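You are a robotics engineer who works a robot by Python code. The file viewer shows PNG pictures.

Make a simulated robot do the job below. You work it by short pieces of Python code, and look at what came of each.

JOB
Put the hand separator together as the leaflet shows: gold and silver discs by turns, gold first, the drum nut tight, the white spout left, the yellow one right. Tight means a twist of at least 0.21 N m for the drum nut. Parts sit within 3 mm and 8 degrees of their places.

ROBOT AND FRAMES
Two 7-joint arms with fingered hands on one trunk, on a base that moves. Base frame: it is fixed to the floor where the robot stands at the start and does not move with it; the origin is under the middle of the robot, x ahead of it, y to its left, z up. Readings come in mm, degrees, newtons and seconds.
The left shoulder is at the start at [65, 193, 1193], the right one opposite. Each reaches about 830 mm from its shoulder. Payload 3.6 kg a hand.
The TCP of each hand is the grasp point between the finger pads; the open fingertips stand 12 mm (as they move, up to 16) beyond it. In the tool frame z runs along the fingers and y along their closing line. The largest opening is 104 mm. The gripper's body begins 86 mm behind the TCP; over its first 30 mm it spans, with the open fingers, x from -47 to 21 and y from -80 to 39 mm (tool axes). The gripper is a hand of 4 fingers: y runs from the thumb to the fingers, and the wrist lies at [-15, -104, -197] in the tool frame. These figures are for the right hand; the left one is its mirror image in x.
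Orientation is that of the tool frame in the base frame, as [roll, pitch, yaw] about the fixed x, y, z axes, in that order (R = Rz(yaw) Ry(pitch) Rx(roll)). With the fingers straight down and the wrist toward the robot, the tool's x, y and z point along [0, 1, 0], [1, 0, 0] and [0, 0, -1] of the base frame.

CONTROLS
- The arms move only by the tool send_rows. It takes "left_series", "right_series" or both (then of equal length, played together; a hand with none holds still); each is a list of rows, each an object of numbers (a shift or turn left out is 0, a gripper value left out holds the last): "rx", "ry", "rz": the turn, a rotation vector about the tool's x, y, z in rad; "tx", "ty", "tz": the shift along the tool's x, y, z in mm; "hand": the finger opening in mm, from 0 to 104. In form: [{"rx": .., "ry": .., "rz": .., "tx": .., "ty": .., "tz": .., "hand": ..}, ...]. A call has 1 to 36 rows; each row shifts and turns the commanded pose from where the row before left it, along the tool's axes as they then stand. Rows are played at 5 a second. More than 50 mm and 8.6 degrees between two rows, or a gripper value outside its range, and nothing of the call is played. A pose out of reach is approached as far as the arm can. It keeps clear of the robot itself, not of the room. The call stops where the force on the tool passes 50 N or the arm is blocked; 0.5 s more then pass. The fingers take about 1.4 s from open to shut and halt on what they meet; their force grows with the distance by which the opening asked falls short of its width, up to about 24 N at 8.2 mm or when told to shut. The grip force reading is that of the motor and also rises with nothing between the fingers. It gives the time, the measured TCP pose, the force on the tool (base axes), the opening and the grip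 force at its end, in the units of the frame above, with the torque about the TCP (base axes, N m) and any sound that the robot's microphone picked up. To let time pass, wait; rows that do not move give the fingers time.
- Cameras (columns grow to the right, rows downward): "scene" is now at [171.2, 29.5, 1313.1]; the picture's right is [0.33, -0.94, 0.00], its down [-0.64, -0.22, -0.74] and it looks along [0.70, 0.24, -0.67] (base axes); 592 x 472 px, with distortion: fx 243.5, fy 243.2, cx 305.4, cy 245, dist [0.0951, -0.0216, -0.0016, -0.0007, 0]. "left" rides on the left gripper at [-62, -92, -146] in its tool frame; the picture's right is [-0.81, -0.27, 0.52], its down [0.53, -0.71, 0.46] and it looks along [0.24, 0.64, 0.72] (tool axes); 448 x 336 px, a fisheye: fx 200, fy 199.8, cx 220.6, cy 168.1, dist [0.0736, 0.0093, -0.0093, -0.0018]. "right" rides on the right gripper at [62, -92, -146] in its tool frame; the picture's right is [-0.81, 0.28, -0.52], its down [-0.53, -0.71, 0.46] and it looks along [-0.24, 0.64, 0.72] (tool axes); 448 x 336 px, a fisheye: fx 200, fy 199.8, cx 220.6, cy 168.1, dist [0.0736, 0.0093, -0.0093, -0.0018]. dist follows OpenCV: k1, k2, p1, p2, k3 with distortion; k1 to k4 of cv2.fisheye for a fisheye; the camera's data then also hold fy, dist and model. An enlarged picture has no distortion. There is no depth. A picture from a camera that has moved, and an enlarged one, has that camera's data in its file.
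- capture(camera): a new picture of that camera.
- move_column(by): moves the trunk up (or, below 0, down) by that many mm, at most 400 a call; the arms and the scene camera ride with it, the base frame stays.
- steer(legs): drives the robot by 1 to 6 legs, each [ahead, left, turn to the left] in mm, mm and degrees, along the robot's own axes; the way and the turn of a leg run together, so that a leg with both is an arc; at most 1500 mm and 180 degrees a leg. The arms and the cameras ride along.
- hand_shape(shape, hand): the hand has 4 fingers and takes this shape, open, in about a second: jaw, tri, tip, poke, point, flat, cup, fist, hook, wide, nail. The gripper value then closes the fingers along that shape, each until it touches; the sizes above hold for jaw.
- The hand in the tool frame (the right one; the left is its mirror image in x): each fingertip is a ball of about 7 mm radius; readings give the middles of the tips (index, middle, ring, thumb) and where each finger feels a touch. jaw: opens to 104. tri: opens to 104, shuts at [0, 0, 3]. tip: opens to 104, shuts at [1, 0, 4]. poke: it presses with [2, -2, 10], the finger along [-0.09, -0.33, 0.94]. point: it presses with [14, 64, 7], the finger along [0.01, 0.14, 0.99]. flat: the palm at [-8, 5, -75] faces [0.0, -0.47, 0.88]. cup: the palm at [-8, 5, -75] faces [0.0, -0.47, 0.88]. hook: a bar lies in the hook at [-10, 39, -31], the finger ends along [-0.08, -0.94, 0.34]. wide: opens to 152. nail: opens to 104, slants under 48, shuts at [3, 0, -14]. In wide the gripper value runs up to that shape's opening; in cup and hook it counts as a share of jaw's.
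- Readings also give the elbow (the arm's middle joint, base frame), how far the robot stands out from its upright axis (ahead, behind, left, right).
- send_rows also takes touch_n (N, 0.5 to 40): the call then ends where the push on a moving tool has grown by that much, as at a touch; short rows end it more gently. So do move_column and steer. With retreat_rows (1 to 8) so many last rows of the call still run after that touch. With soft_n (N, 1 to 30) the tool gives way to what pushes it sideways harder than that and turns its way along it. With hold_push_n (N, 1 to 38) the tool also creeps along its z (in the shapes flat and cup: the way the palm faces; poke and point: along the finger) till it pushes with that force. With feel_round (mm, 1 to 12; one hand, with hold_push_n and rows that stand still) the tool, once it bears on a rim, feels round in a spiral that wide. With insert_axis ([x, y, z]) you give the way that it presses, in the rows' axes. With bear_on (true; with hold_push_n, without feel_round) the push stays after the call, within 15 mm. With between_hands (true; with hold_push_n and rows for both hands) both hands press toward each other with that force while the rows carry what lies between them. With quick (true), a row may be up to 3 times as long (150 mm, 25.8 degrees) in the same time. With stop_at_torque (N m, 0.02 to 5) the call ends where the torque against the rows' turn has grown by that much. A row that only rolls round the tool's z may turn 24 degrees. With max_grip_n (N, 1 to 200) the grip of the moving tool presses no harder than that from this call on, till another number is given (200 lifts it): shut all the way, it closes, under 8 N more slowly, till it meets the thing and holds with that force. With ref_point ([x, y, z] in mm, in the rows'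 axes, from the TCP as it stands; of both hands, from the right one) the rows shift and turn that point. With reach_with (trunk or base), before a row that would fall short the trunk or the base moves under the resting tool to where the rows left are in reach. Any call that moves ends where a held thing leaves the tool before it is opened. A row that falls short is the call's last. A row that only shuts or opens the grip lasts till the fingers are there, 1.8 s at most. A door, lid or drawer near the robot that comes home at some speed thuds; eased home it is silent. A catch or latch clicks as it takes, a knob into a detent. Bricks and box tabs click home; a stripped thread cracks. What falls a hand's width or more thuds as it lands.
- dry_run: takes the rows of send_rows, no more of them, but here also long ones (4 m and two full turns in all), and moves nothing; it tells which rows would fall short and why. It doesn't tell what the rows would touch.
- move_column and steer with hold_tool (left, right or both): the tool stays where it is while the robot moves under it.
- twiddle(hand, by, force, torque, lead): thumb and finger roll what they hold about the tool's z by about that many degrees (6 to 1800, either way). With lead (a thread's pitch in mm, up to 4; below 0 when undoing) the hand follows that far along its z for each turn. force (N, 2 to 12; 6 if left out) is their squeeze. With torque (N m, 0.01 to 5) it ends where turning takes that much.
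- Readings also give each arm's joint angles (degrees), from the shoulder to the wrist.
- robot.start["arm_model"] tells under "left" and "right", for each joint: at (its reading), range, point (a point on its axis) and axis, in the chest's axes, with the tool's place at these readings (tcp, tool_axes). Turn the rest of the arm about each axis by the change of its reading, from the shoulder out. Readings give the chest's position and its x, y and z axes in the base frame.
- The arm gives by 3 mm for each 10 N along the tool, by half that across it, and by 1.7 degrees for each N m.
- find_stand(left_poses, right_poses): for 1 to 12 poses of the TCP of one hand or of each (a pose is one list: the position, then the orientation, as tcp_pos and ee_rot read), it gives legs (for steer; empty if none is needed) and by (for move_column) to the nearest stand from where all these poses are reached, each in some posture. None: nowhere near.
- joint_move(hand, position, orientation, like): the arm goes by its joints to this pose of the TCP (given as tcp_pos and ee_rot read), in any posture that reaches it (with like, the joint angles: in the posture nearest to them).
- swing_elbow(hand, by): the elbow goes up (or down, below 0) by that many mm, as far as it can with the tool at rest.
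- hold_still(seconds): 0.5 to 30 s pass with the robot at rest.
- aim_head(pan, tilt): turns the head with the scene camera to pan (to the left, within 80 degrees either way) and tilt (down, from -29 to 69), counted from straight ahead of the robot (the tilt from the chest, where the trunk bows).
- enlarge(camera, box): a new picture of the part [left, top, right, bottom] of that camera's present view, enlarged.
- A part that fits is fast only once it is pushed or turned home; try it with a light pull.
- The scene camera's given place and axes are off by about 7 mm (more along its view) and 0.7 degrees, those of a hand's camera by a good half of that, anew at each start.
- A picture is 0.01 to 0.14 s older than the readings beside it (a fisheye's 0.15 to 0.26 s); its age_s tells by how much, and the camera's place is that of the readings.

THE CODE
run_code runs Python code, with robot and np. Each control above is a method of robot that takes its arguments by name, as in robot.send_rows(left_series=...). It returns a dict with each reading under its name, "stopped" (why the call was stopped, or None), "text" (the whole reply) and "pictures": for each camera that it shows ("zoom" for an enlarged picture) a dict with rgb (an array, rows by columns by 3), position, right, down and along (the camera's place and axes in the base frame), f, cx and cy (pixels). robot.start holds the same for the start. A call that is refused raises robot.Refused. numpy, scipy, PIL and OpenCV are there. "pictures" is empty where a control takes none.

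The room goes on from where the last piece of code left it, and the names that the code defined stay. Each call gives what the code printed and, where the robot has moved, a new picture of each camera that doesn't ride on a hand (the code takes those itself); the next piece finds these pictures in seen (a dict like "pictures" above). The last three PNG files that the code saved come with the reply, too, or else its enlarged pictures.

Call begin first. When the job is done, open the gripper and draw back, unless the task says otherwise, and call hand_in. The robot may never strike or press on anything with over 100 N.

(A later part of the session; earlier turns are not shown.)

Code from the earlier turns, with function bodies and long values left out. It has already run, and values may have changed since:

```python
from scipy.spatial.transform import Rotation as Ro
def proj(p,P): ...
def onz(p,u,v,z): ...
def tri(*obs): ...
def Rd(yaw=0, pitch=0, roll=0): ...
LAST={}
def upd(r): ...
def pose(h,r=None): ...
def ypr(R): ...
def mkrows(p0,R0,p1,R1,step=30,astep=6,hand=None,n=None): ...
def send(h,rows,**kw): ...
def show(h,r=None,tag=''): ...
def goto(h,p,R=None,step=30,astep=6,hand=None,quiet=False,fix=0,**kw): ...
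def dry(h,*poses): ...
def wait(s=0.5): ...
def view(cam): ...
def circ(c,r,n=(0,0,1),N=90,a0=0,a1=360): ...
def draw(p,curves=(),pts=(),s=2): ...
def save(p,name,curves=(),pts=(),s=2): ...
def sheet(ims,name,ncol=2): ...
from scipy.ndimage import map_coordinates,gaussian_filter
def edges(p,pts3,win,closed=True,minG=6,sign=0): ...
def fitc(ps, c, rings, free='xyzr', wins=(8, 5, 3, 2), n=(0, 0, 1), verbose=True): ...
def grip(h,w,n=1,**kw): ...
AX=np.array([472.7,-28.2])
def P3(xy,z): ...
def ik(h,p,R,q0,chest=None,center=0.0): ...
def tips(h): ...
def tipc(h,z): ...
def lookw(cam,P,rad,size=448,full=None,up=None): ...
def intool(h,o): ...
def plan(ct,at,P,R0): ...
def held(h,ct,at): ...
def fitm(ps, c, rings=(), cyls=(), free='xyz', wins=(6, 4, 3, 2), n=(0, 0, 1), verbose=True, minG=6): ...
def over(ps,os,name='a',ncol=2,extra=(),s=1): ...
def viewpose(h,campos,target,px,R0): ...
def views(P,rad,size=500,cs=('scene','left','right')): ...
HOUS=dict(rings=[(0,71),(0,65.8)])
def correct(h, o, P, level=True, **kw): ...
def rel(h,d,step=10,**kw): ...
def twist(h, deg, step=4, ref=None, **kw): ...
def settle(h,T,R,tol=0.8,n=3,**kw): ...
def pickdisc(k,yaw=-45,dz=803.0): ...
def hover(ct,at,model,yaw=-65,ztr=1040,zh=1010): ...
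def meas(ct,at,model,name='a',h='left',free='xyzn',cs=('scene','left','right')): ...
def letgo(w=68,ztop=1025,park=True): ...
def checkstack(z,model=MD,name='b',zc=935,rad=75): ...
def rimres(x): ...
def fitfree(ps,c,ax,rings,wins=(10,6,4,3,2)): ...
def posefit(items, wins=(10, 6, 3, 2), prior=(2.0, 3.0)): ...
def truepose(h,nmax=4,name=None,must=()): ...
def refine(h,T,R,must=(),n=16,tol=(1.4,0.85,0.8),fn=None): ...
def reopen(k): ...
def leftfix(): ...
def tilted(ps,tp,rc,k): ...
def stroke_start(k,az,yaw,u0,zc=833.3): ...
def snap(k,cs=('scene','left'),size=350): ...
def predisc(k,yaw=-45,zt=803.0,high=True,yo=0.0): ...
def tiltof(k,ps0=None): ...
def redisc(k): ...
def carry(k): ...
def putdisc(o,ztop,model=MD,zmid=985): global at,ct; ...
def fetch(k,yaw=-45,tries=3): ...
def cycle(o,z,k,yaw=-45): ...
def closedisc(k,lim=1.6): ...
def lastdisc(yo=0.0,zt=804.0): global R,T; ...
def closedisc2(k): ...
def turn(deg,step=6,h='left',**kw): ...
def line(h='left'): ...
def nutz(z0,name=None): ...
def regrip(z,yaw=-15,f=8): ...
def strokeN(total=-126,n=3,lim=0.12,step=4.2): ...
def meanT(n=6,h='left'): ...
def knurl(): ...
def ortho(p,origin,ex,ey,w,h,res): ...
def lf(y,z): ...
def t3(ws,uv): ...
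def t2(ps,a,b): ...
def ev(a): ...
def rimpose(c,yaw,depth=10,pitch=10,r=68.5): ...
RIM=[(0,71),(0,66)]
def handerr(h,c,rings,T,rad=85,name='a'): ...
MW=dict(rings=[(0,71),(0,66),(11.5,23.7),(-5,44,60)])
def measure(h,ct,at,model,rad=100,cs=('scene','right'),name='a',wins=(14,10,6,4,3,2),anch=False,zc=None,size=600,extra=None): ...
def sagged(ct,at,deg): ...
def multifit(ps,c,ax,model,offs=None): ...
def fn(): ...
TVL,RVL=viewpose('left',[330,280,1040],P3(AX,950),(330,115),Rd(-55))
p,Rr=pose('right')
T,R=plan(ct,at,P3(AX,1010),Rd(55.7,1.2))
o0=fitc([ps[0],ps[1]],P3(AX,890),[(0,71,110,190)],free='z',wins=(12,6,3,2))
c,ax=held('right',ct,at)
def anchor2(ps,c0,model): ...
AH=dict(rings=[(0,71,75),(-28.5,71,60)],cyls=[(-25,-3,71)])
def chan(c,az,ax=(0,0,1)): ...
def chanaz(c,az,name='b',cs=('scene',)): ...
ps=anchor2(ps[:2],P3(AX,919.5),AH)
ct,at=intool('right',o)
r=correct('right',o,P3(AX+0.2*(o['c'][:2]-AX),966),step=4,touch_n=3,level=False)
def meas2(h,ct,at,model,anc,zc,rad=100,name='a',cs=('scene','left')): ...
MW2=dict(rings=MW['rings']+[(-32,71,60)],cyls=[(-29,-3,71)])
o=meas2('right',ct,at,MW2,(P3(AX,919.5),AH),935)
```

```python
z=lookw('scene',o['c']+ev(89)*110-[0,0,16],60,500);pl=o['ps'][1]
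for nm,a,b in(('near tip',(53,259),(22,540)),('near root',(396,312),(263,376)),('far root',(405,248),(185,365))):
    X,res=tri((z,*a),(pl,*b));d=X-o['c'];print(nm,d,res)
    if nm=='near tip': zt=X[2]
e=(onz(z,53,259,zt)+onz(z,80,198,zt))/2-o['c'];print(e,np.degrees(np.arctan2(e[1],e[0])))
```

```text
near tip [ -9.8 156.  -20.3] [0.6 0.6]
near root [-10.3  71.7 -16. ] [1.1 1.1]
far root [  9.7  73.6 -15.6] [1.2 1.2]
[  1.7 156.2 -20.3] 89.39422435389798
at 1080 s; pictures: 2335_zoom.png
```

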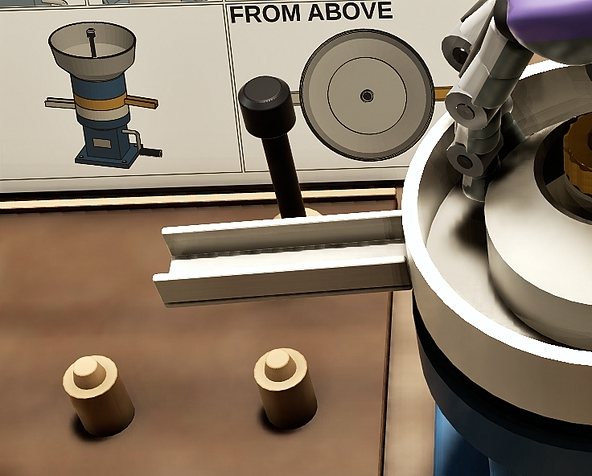

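```python
ct,at=intool('right',o)
r=correct('right',o,P3(AX+0.2*(o['c'][:2]-AX),960),step=2,touch_n=3,level=False,quiet=True)
r=rel('right',[0,0,-12],step=1,touch_n=3);wait(0.5);show('right')
o=meas2('right',ct,at,MW2,(P3(AX,919.5),dict(rings=[(-28.5,71,60)],cyls=[(-25,-3,71)])),935)
```

```text
[right] t=1084.7 p=[471.7 -25.7 944.6] ypr=[55.7  1.3  0.8] F=[-0.3  0.  -0.1] T=[0.02, -0.0, 0.0] gap=82.5 gf=12.0 stop=stopped in row 12 (right hand): the force on the tool changed by as much as was asked; the commanded pose now lies on the row's line, as far along as the tool got
    > right_touch: [[8.6, 42.7, 2.9], [-9.9, 43.1, 3.6], -, [0.4, -42.7, 1.6]]
    > right joints allow a turn about the tool's z of: [150.0, -180.0]
    > stopped in row 12 (right hand): the force on the tool changed by as much as was asked; the commanded pose now lies on the row's line, as far along as the tool got
[right] t=1085.2 p=[471.7 -25.7 944.6] ypr=[55.7  1.3  0.8] F=[-0.7  0.2  0.8] T=[-0.0, -0.02, 0.0] gap=82.5 gf=11.8 stop=None
    > left_mean force: [0.12, 0.04, -0.14]
    > right_mean force: [0.25, -0.27, 0.32]
    > right_touch: [[7.7, 42.4, 2.5], [-9.1, 43.2, 4.1], -, [0.0, -42.6, 1.4]]
anchor [([0.1, 0.5, 0.0], 64), ([0.1, -0.6, 1.9], 56)]
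c [474.1 -27.9 949. ] tilt [0.  0.8] med 0.41 N 475
at 1085 s; pictures: scene, a.png
```

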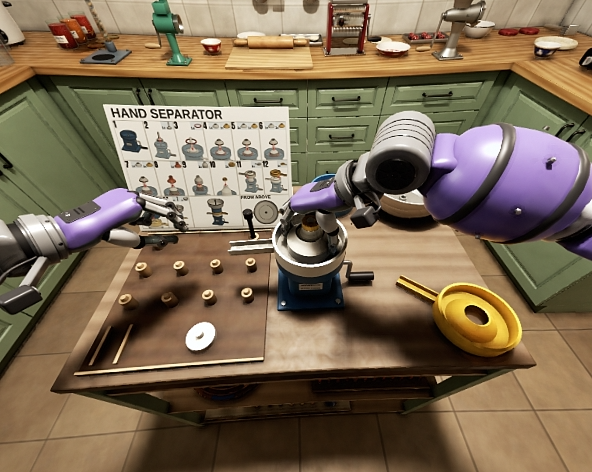

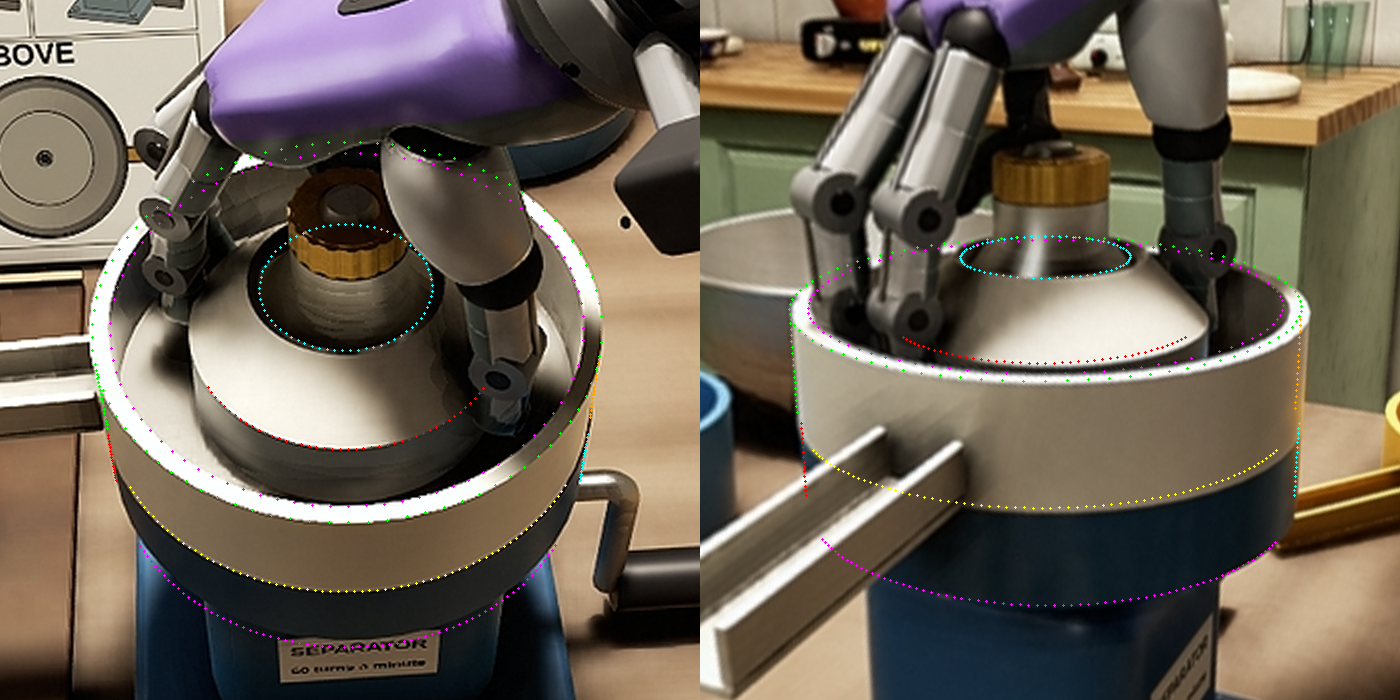

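```python
grip('right',91,3);show('right')
r=rel('right',[0,0,25],step=2.5,touch_n=3,quiet=True);assert not r['stopped']
r=rel('right',[0,0,70],step=10,touch_n=4,quiet=True);assert not r['stopped']
goto('right',[470,-230,1050],Rd(55),quiet=True);wait(0.5)
ps=views(P3(AX,945),100,600);o=fitm(ps,P3(AX,951),free='xyzn',wins=(6,4,3,2),**MW2);on=fitm(ps,P3(AX,994.4),[(0,6.1),(-2.5,8.3,100)],free='xyz',wins=(6,4,3,2));over(ps,[o,on],ncol=3)
```

```text
[right] t=1087.1 p=[471.7 -25.9 944.5] ypr=[55.8  1.   0.4] F=[-1.6 -0.5  0.9] T=[0.05, -0.02, -0.02] gap=89.0 gf=0.0 stop=None
    > left_mean force: [-0.06, -0.02, 0.11]
    > right_mean force: [-0.12, -0.6, 0.4]
    > right_touch: [-, [-9.2, 66.8, -6.2], -, -]
    > right joints allow a turn about the tool's z of: [150.0, -180.0]
c [473.4 -26.8 950.9] tilt [-0.2  0.6] med 0.52 N 930
c [473.4 -27.7 993.9] tilt [0. 0.] med 0.38 N 102
at 1095 s; pictures: scene, a.png
```

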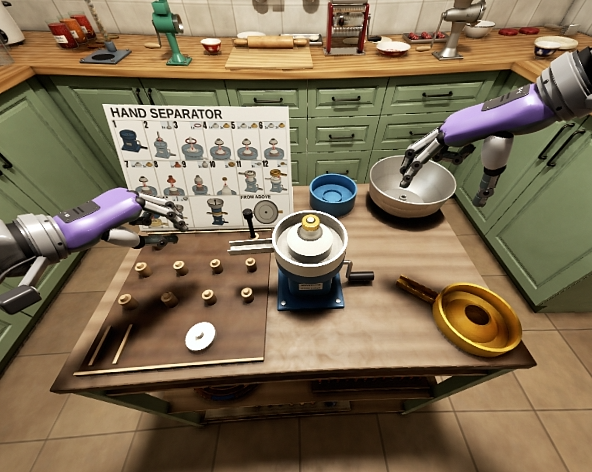

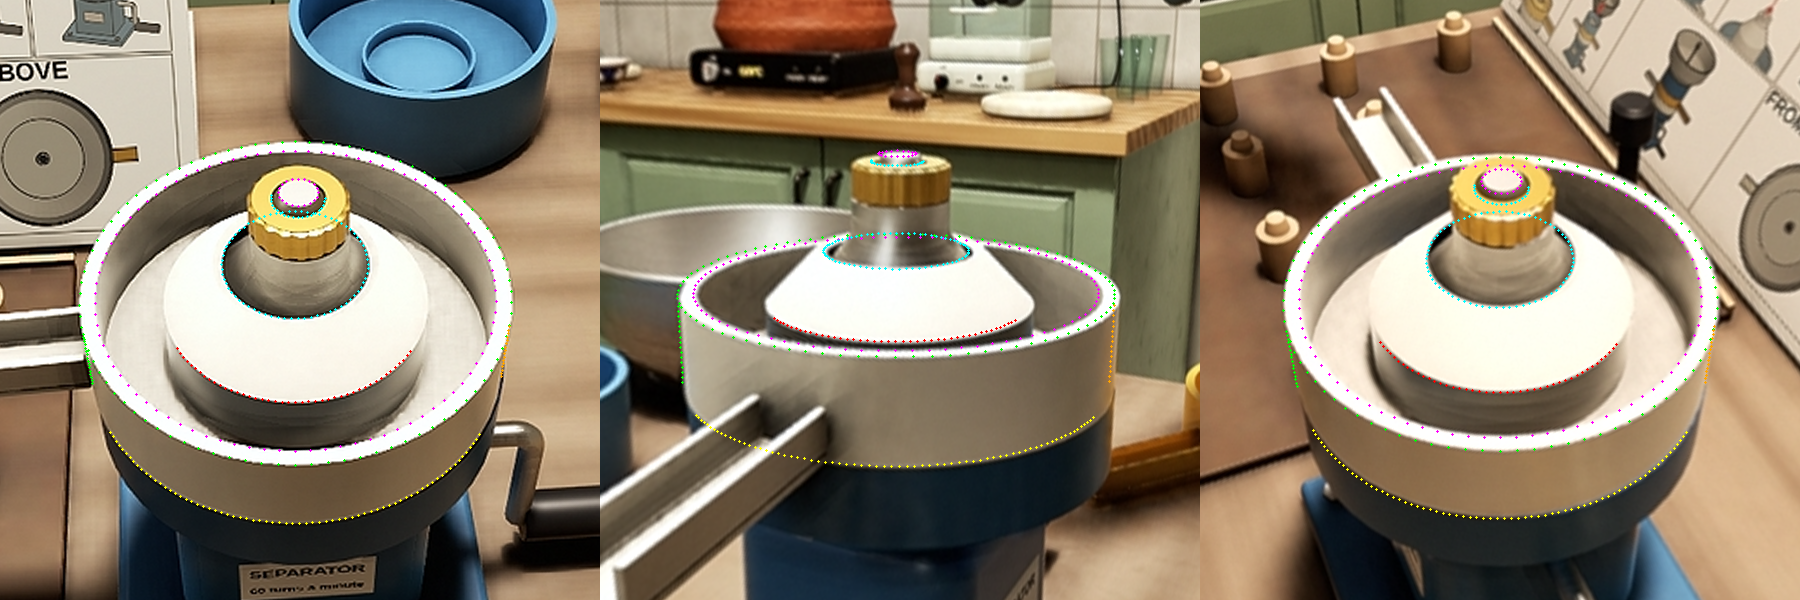

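```python
upd(robot.hand_shape(shape='jaw',hand='right'));grip('right',46,1)
upd(robot.aim_head(pan=-12,tilt=52))
MY=dict(rings=[(0,71),(0,66),(-5.1,20.8),(-29.2,46.8,-70)])
goto('right',[440,-330,950],Rd(95),quiet=True);wait(0.5)
py=views([385,-325,805],125,700,cs=('scene','right'));o=fitm(py,[362,-356,817],free='xyz',wins=(6,4,3,2),**MY);YE=o['c'].copy()
def chan(c,az,ax=(0,0,1)):
    e=ev(az);n=ev(az+90);ax=np.array(ax);out=[]
    for s_ in(-12,12):
        P=np.array([e*r_+n*s_+[0,0,-15.7-(r_-72)*0.055] for r_ in np.linspace(74,156,14)]);P[:,2]-=P[:,:2]@ax[:2];out.append(c+P)
    return out
over(py,[o],extra=chan(YE,48.8))
R=Rd(138.8,0.9,5);T=P3(YE+88*ev(48.8),796.8)
T2=P3(AX,963)+88*ev(-91.1);R2=Rd(-1.1,0.9,5)
print(dry('right',(T+[0,0,80],R),(T,R),(T+[0,0,100],R),([430,-270,950],Rd(70,0.9,5)),([470,-200,1040],R2),(T2+[0,0,70],R2),(T2,R2)).split('\n')[0])
```

```text
c [ 362.  -355.7  817.7] tilt [0. 0.] med 0.26 N 556
every row is in reach
at 1101 s; pictures: scene, a.png
```

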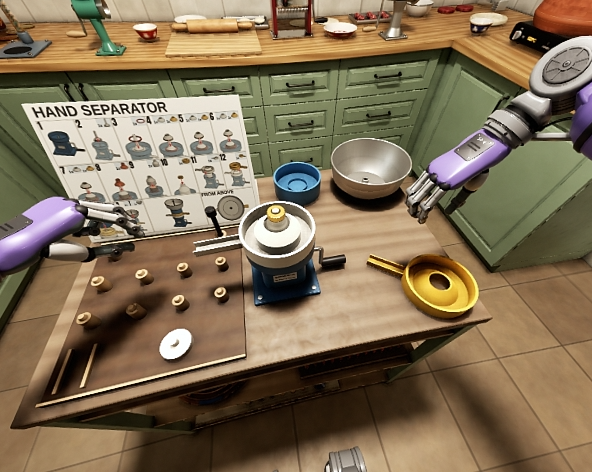

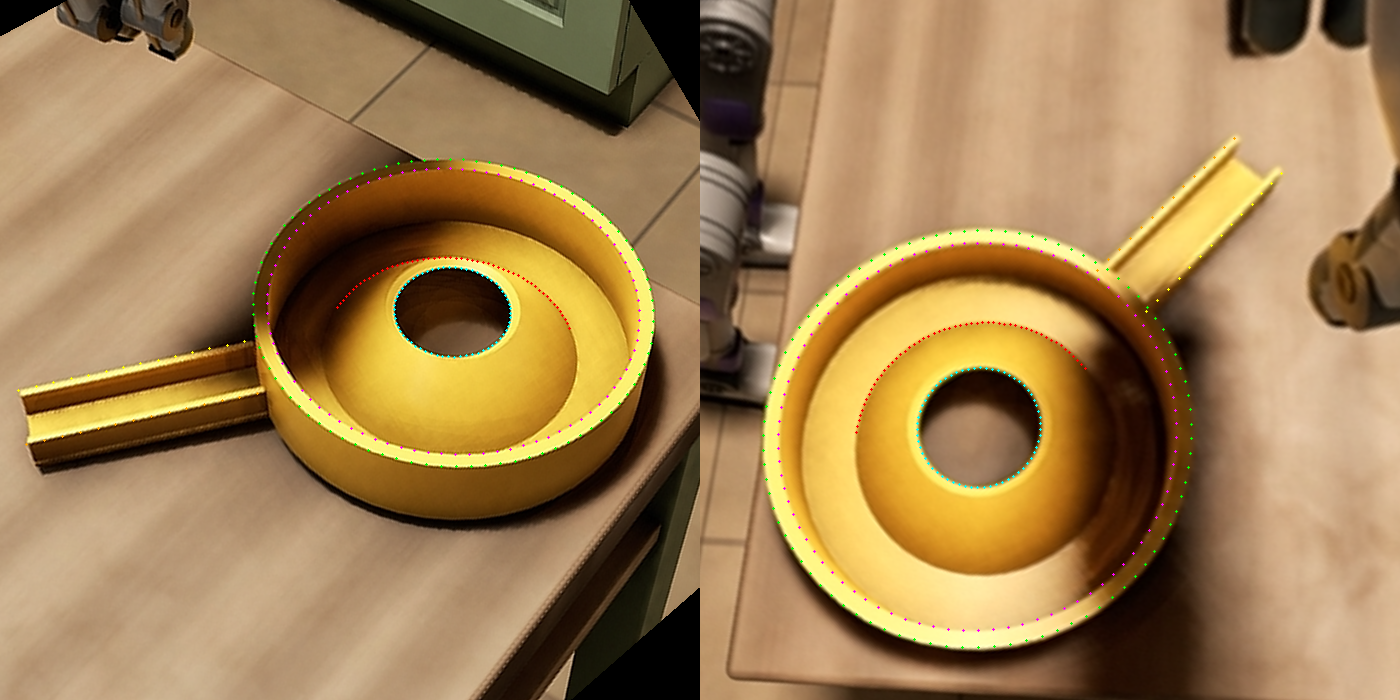

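```python
print(MY, MW, MW2, RIM, HOUS, AH)
print(T, R)
show('right'); show('left')
```

```text
{'rings': [(0, 71), (0, 66), (-5.1, 20.8), (-29.2, 46.8, -70)]} {'rings': [(0, 71), (0, 66), (11.5, 23.7), (-5, 44, 60)]} {'rings': [(0, 71), (0, 66), (11.5, 23.7), (-5, 44, 60), (-32, 71, 60)], 'cyls': [(-29, -3, 71)]} [(0, 71), (0, 66)] {'rings': [(0, 71), (0, 65.8)]} {'rings': [(0, 71, 75), (-28.5, 71, 60)], 'cyls': [(-25, -3, 71)]}
[ 420.  -289.5  796.8] [[-0.7 -0.8 -0.1]
 [-0.8  0.7 -0.1]
 [ 0.1  0.  -1. ]]
[right] t=1101.1 p=[ 440.1 -328.6  951.7] ypr=[94.7  0.1  0.1] F=[-0.1 -0.1 -0.4] T=[-0.02, 0.0, 0.01] gap=45.8 gf=0.1 stop=None
    > left_mean force: [0.14, 0.09, -0.49]
    > right_mean force: [-0.1, -0.33, 0.29]
[left] t=1101.1 p=[483.  215.1 965.9] ypr=[-37.4  34.2  -7.7] F=[-0.3  0.7  0.5] T=[0.03, -0.02, 0.03] gap=10.0 gf=0.2 stop=None
    > left_mean force: [0.14, 0.09, -0.49]
    > right_mean force: [-0.1, -0.33, 0.29]
at 1101 s; pictures: none, as the robot has not moved
```

```python
ps=[view(c) for c in ('scene','left','right')]
save(ps[0],'s',s=2); save(ps[1],'l',s=2); save(ps[2],'r',s=2)
```

```text
at 1101 s; pictures: s.png, l.png, r.png
```

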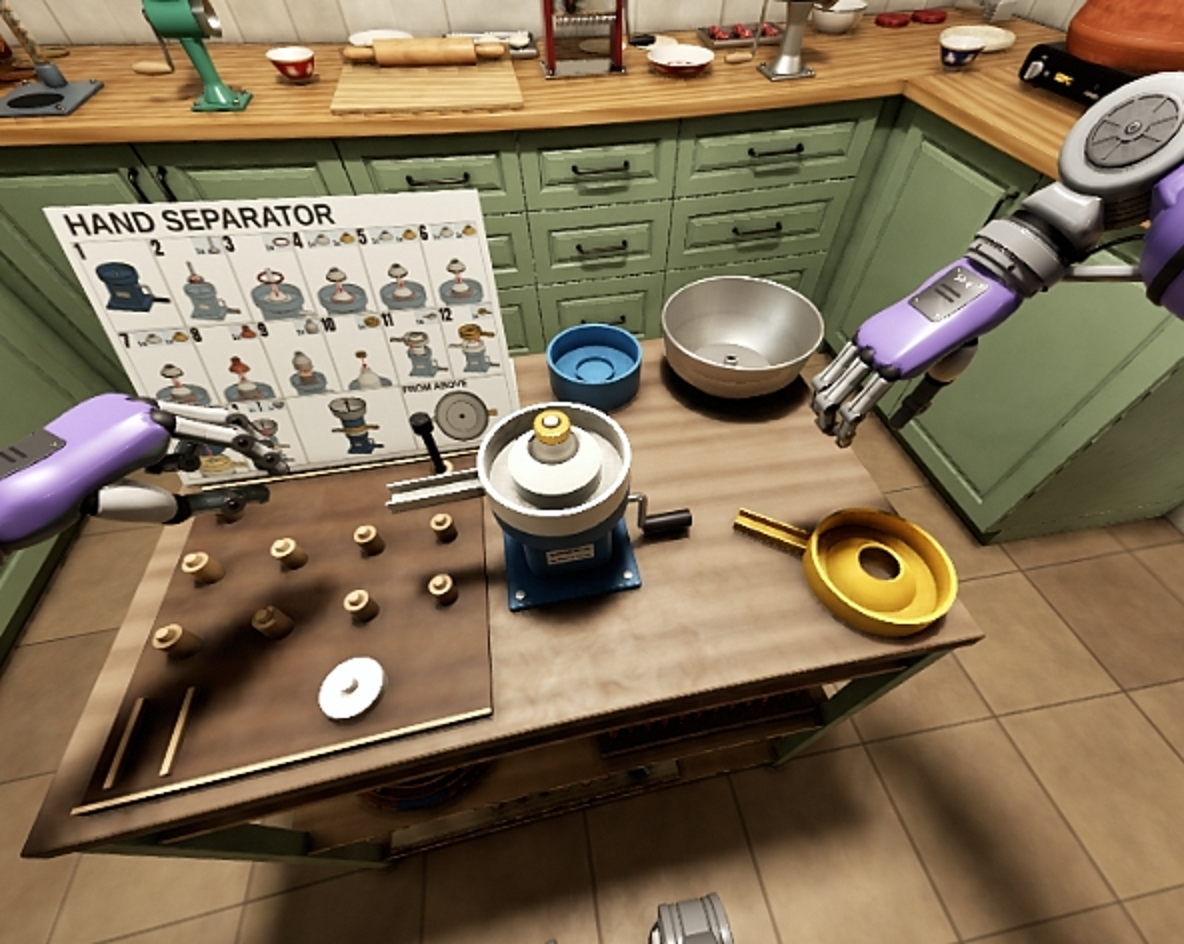

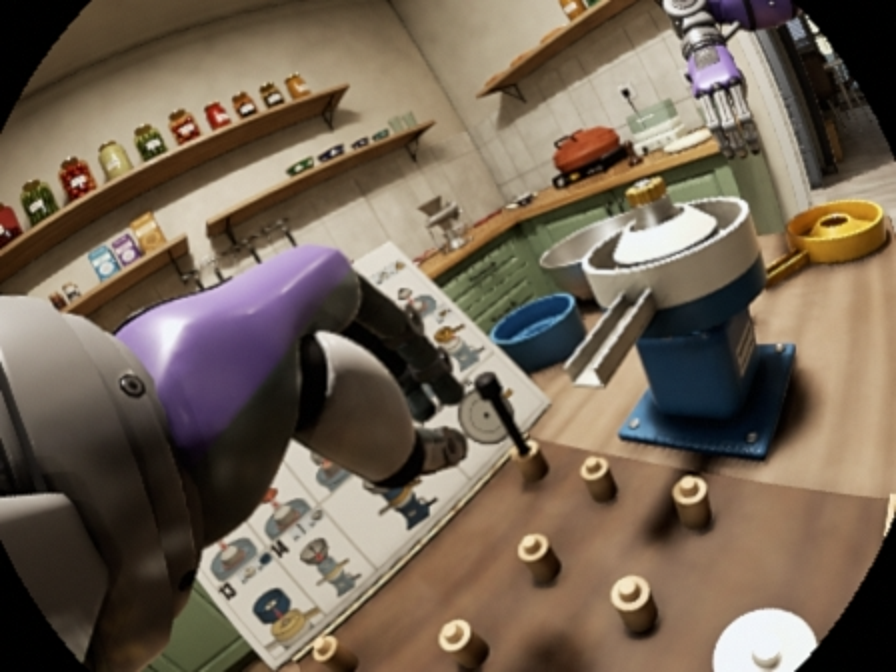

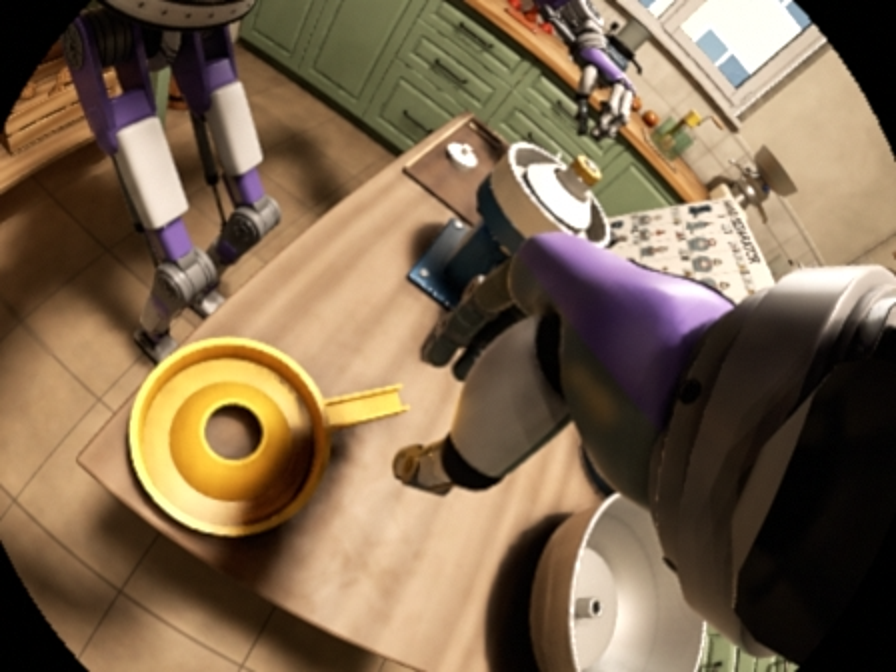

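```python
RY=Rd(138.8,0.9,5); TY=P3(YE[:2]+88*ev(48.8)[:2],796.8)
print(TY,T)
goto('right',TY+[0,0,60],RY)
goto('right',TY+[0,0,30],RY,step=10,touch_n=4)
ps=views(TY+[0,0,10],100,600,cs=('scene','right'))
sheet([draw(p,tipc('right',p)+chan(YE,48.8)+[circ(YE,71)],s=1) for p in ps],'a')
print(tips('right'))
```

```text
[ 420.  -289.5  796.8] [ 420.  -289.5  796.8]
[right] t=1103.1 p=[ 419.9 -290.4  856.6] ypr=[139.    1.    5.1] F=[ 0.8  0.1 -0.2] T=[-0.02, 0.0, 0.03] gap=45.8 gf=0.2 stop=None
    > right joints allow a turn about the tool's z of: [250.0, -80.0]
[right] t=1104.7 p=[ 417.8 -290.   826.8] ypr=[138.9   1.    5.1] F=[ 0.2  0.6 -0.2] T=[-0.06, 0.03, -0.03] gap=45.8 gf=0.1 stop=None
    > right joints allow a turn about the tool's z of: [250.0, -80.0]
[array([ 390.8, -275.3,  823.5]), array([ 402.2, -261.2,  822.1]), array([ 411.6, -249.1,  825. ]), array([ 440.7, -310.2,  823.3])]
at 1105 s; pictures: scene, a.png
```

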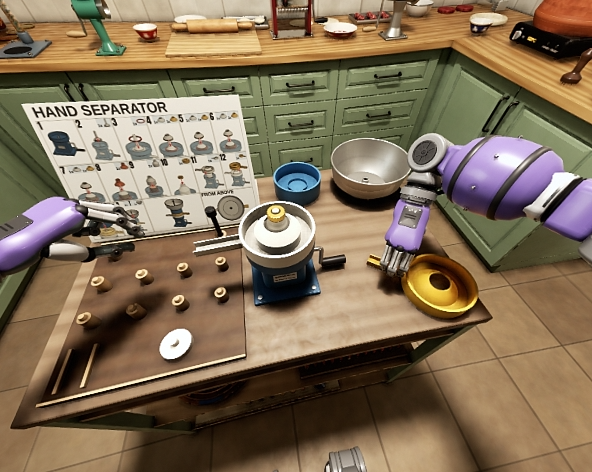

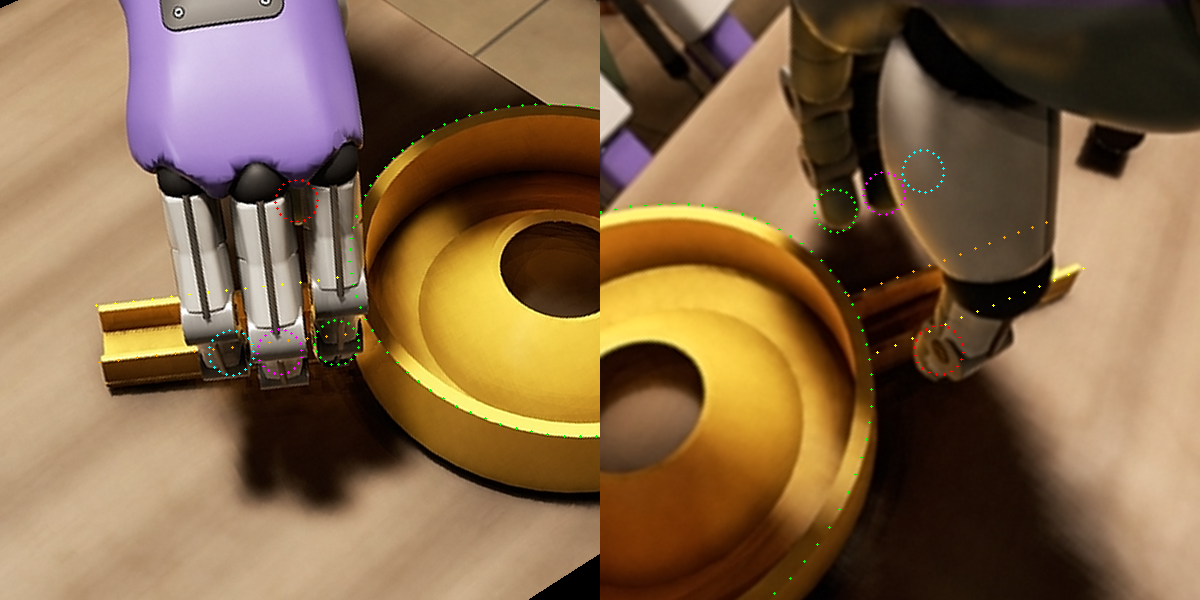

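```python
TY=P3(YE[:2]+91*ev(48.8)[:2],796.8)
goto('right',TY+[0,0,26],RY,step=5)
goto('right',TY,RY,step=5,touch_n=3)
p,_=pose('right');print('along/across',(p-YE)@ev(48.8),(p-YE)@ev(138.8))
ps=views(TY+[0,0,10],100,600,cs=('scene','right'))
sheet([draw(p,tipc('right',p)+chan(YE,48.8)+[circ(YE,71)],s=1) for p in ps],'a')
print(tips('right'))
```

```text
[right] t=1105.3 p=[ 423.  -285.8  821.1] ypr=[138.4   0.5   4.7] F=[ 0.7 -0.4 -0.9] T=[-0.03, 0.02, 0.0] gap=45.8 gf=0.1 stop=None
    > right joints allow a turn about the tool's z of: [250.0, -80.0]
[right] t=1106.7 p=[ 421.4 -288.1  799.2] ypr=[139.    0.9   4.9] F=[ 0.1 -0.5 -0.7] T=[-0.01, -0.01, 0.02] gap=45.8 gf=0.2 stop=None
    > right joints allow a turn about the tool's z of: [260.0, -80.0]
along/across 90.04498675890997 -0.09432400307369601
[array([ 394.3, -273.4,  795.8]), array([ 405.7, -259.2,  794.5]), array([ 415.1, -247.1,  797.4]), array([ 444.3, -308.2,  795.7])]
at 1107 s; pictures: scene, a.png
```

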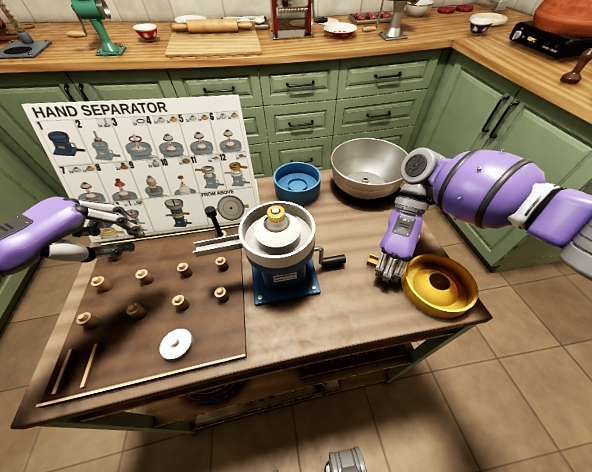

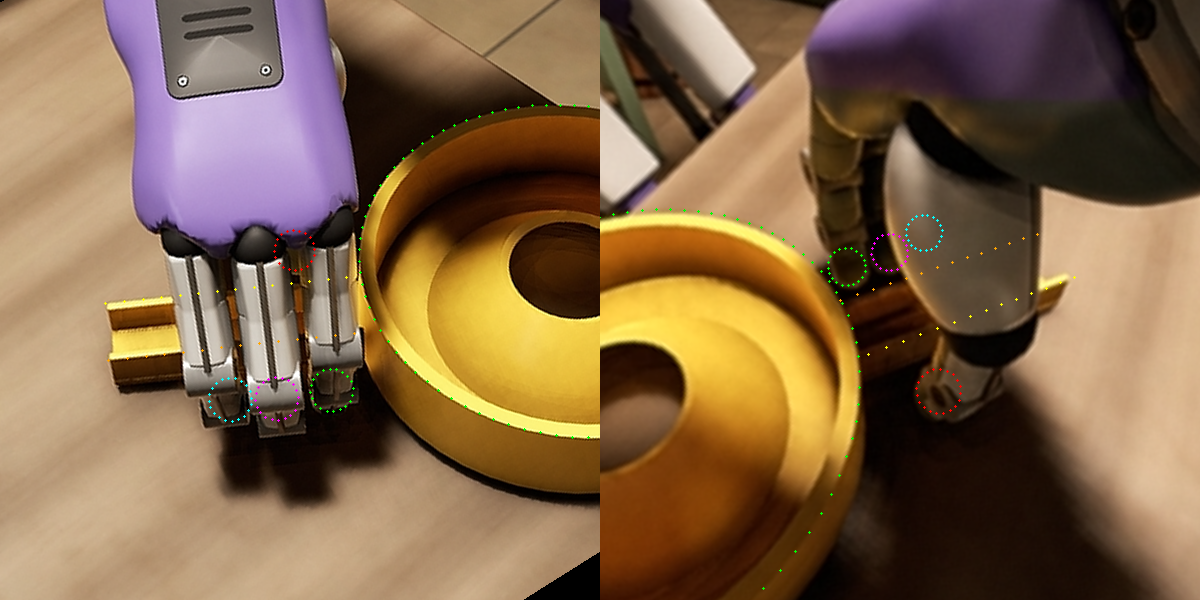

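```python
rel('right',[0,0,-2.8],touch_n=3)
r=grip('right',10,n=2,max_grip_n=20);show('right');print(r['right_fingertips'])
print([l for l in r['text'].split('\n') if 'right_finger' in l])
ps=views(YE+[15,15,-10],110,600,cs=('scene','right'))
o=fitm(ps,YE,free='xyzn',**MY)
over(ps,[o],extra=chan(YE,48.8))
```

```text
[right] t=1107.4 p=[ 421.9 -289.5  795.6] ypr=[138.9   0.9   4.9] F=[ 0.   0.9 -0.2] T=[0.03, -0.01, 0.0] gap=45.8 gf=0.1 stop=None
    > right joints allow a turn about the tool's z of: [260.0, -70.0]
[right] t=1108.9 p=[ 421.6 -289.4  795.3] ypr=[139.    0.9   4.9] F=[-0.3  0.1 -0.5] T=[0.03, 0.01, 0.04] gap=17.2 gf=20.2 stop=None
    > left_mean force: [0.25, 0.23, -0.09]
    > right_mean force: [-0.32, 0.07, -0.02]
    > right_touch: [[6.3, 11.0, 3.8], [-11.5, 9.2, 2.8], [-26.5, 9.6, -0.3], [-1.1, -13.4, 3.4]]
    > right joints allow a turn about the tool's z of: [260.0, -70.0]
[[6.1, 15.0, 4.0], [-11.5, 14.0, 3.0], [-28.2, 14.6, -0.2], [1.1, -18.2, 2.9]]
['right_finger_gap: 17.2', 'right_fingertips: [[6.1, 15.0, 4.0], [-11.5, 14.0, 3.0], [-28.2, 14.6, -0.2], [1.1, -18.2, 2.9]]']
c [ 359.9 -354.5  817.6] tilt [-0.3  0. ] med 0.26 N 515
at 1109 s; pictures: scene, a.png
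```

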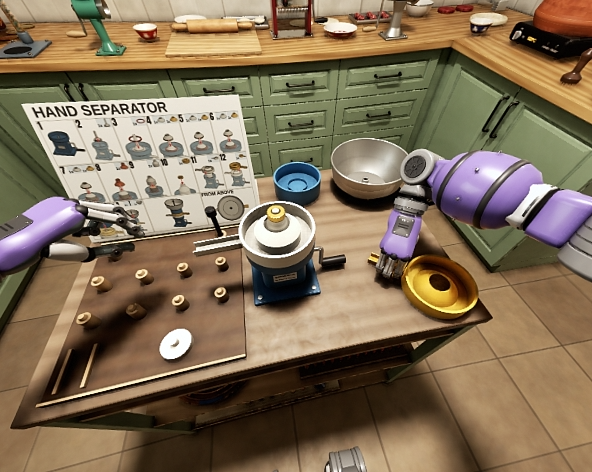

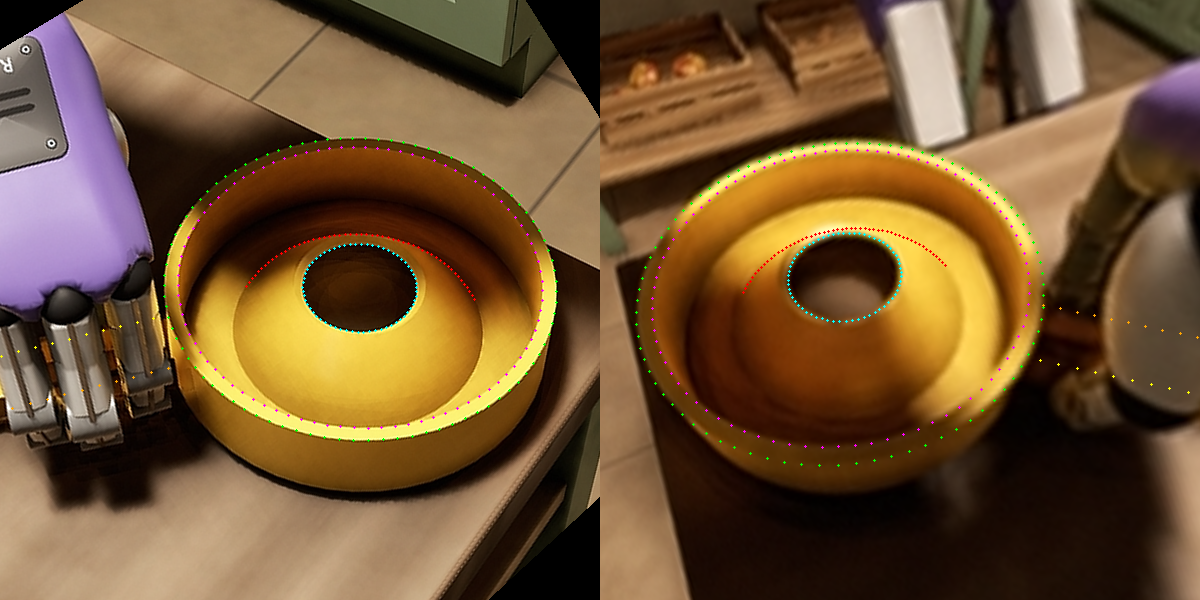

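```python
ct0,at0=intool('right',o);print(ct0,at0)
rel('right',[0,0,12],step=4)
for k in range(3):
    o=measure('right',ct0,at0,MY,rad=110)
    ct,at=intool('right',o);print(ct,at,LAST['right_finger_gap'])
    wait(2)
show('right')
```

```text
[ 91.2   4.2 -14.5] [ 0.1  0.  -1. ]
[right] t=1110.1 p=[ 422.4 -289.1  808.6] ypr=[138.8   1.1   5.2] F=[-0.   0.5 -0.1] T=[0.04, -0.05, -0.01] gap=16.9 gf=20.1 stop=None
    > right_touch: [[6.0, 12.6, 4.5], [-11.0, 10.7, 3.0], [-26.9, 8.8, 0.7], [0.5, -13.2, 3.2]]
    > right joints allow a turn about the tool's z of: [260.0, -80.0]
c [ 358.2 -354.2  827.3] tilt [-2.3 -1. ] med 0.28 N 471
[ 92.6   5.8 -10.3] [ 0.1  0.  -1. ] 16.9
c [ 357.7 -353.6  826.3] tilt [-2.4 -1.4] med 0.27 N 466
[92.2  6.4 -9.3] [ 0.1  0.  -1. ] 16.9
c [ 359.9 -355.4  826.8] tilt [-2.  -1.5] med 0.28 N 446
[92.2  3.6 -9.8] [ 0.1  0.  -1. ] 16.7
[right] t=1116.1 p=[ 422.2 -289.2  808.3] ypr=[138.8   1.1   5.4] F=[-0.2  0.1 -1. ] T=[0.04, -0.03, 0.0] gap=16.7 gf=19.9 stop=None
    > left_mean force: [0.03, 0.0, -0.02]
    > right_mean force: [-0.14, 0.13, -0.74]
    > right_touch: [[4.6, 11.3, 3.9], [-10.9, 10.6, 2.3], [-27.7, 9.8, -0.2], [0.2, -13.4, 3.5]]
at 1116 s; pictures: scene, a.png
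```

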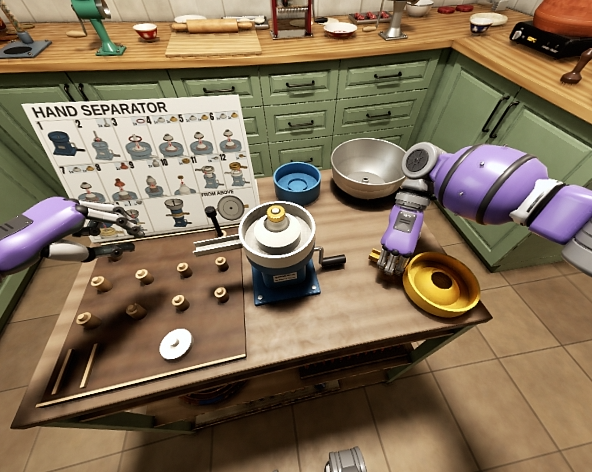

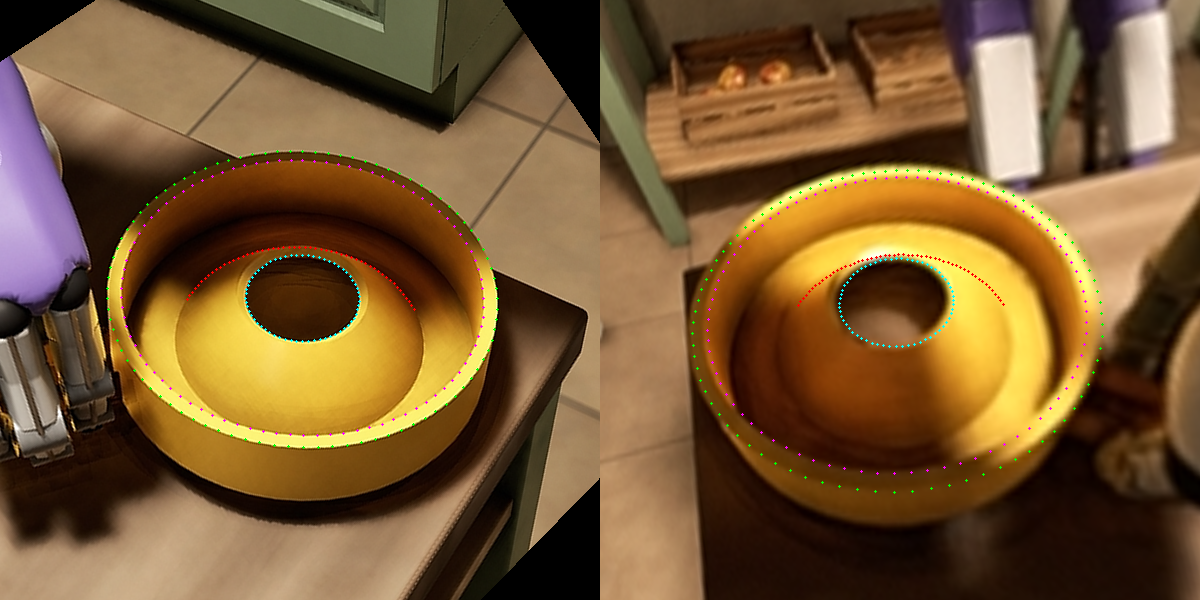

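```python
for k in range(4):
    wait(2)
    c,ax=held('right',ct,at)
    ps=views(c-[0,0,10],110,600,cs=('scene','right'))
    for p in ps:
        oo=fitm(p,c,n=ax,free='xyzn',wins=(10,6,4,3,2),**MY)
    print(LAST['right_finger_gap'],LAST['right_fingertips'])
```

```text
c [ 359.6 -355.7  825.2] tilt [-3.  -1.6] med 0.23 N 296
c [ 358.6 -356.8  826.4] tilt [-2.7 -1.7] med 0.26 N 225
17.1 [[6.0, 16.7, 4.2], [-11.2, 14.9, 4.6], [-27.0, 14.6, -0.1], [0.8, -18.0, 3.2]]
c [ 359.6 -355.7  825.2] tilt [-3.  -1.6] med 0.24 N 296
c [ 358.6 -356.8  826.4] tilt [-2.7 -1.7] med 0.25 N 226
17.1 [[6.0, 16.7, 4.2], [-11.2, 14.9, 4.6], [-27.0, 14.6, -0.1], [0.8, -18.0, 3.2]]
c [ 359.7 -356.5  823.4] tilt [-3.8 -2.2] med 0.24 N 290
c [ 360.1 -358.8  826.1] tilt [-2.9 -1.8] med 0.25 N 231
16.0 [[6.0, 14.9, 4.6], [-11.2, 14.9, 4.6], [-27.6, 15.4, 0.1], [0.8, -18.0, 3.2]]
c [ 360.2 -356.8  823.5] tilt [-3.7 -2.1] med 0.23 N 295
c [ 359.2 -357.9  824.8] tilt [-3.4 -2.3] med 0.26 N 237
16.1 [[6.0, 14.9, 4.6], [-11.2, 14.9, 4.6], [-26.6, 14.3, 0.7], [0.8, -18.0, 3.2]]
at 1124 s; pictures: scene, 2422_zoom.png, 2425_zoom.png, 2427_zoom.png
```

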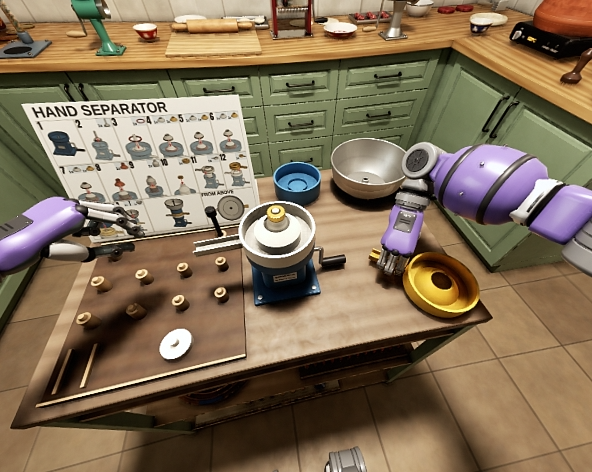

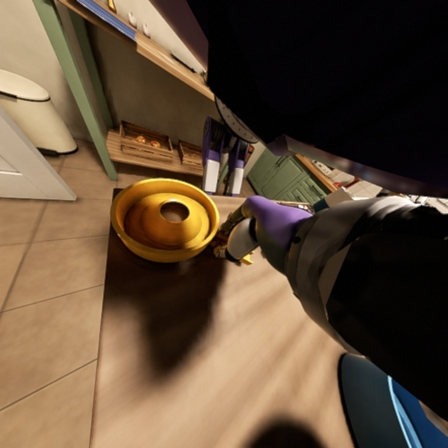

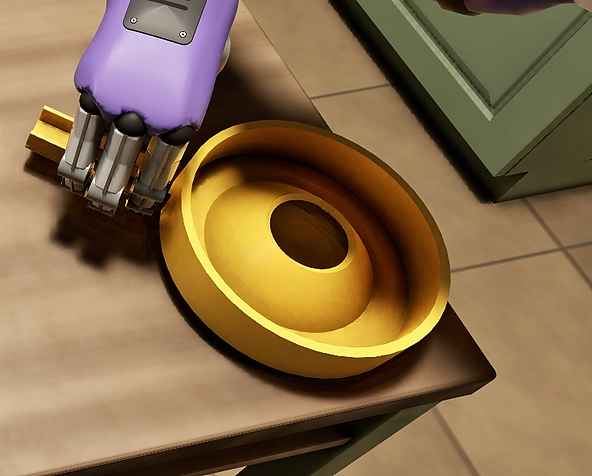

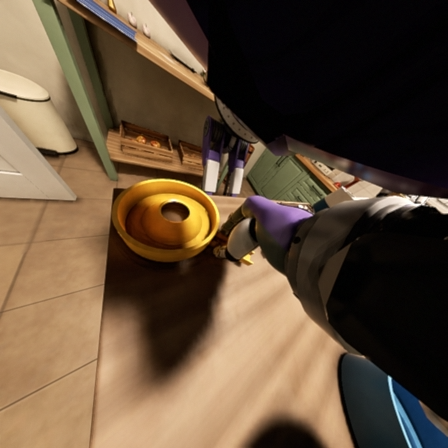

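```python
def path_rows(h,poses):
    p0,R0=pose(h);rows=[]
    for p,R in poses:
        rows+=mkrows(p0,R0,np.array(p,float),R,step=40,astep=8);p0,R0=np.array(p,float),R
    return rows
def Rzd(a): return Ro.from_euler('z',a,degrees=True).as_matrix()
c=np.array([359.8,-357.2,824.0]);ax=np.array([np.radians(-3.6),np.radians(-2.2),1]);ax/=np.linalg.norm(ax)
ct,at=intool('right',dict(c=c,ax=ax))
p,R0=pose('right')
T1,R1=plan(ct,at,[362,-356,838],R0);print(T1,ypr(R1))
ps_=[(T1,R1)]
N=20
for i in range(1,N+1):
    f=i/N;Ri=Rzd(-138.5*f)@R1;ci=np.array([362,-356,838])*(1-f)+np.array([425,-305,838])*f
    ps_.append((ci-Ri@ct,Ri))
rows=path_rows('right',ps_);print(len(rows))
print(robot.dry_run(right_series=rows)['text'])
```

```text
[ 423.2 -288.7  815.8] [138.7   2.3   9.4]
21
every row is in reach
right fingertips at the last pose, as now bent (base frame): [[736.0, -8.0, 811.0], [739.0, -25.0, 810.0], [741.0, -41.0, 811.0], [705.0, -20.0, 811.0]]
at 1124 s; pictures: scene
```

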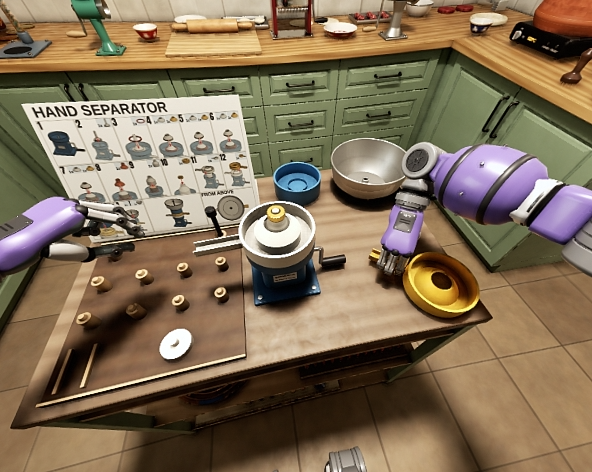

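```python
r=send('right',rows);show('right')
o=measure('right',ct,at,MY,rad=120)
ct,at=intool('right',o);print(ct,at,LAST['right_fingertips'])
```

```text
[right] t=1128.6 p=[ 423.6 -396.   815.9] ypr=[0.5 2.4 9.5] F=[-0.6 -1.1 -1. ] T=[-0.06, -0.02, 0.03] gap=16.3 gf=19.1 stop=None
    > right_touch: [[4.6, 11.1, 3.7], [-10.3, 10.3, 2.3], [-26.7, 9.0, -0.2], [-0.5, -13.3, 2.8]]
    > right joints allow a turn about the tool's z of: [0.0, 0.0]
c [ 425.7 -304.   833. ] tilt [0.1 2.9] med 0.28 N 515
[93.6  3.7 -1.6] [ 0.2  0.  -1. ] [[4.8, 14.7, 4.2], [-12.0, 14.7, 3.1], [-26.6, 14.3, 0.7], [0.8, -18.0, 3.2]]
at 1129 s; pictures: scene, a.png
```

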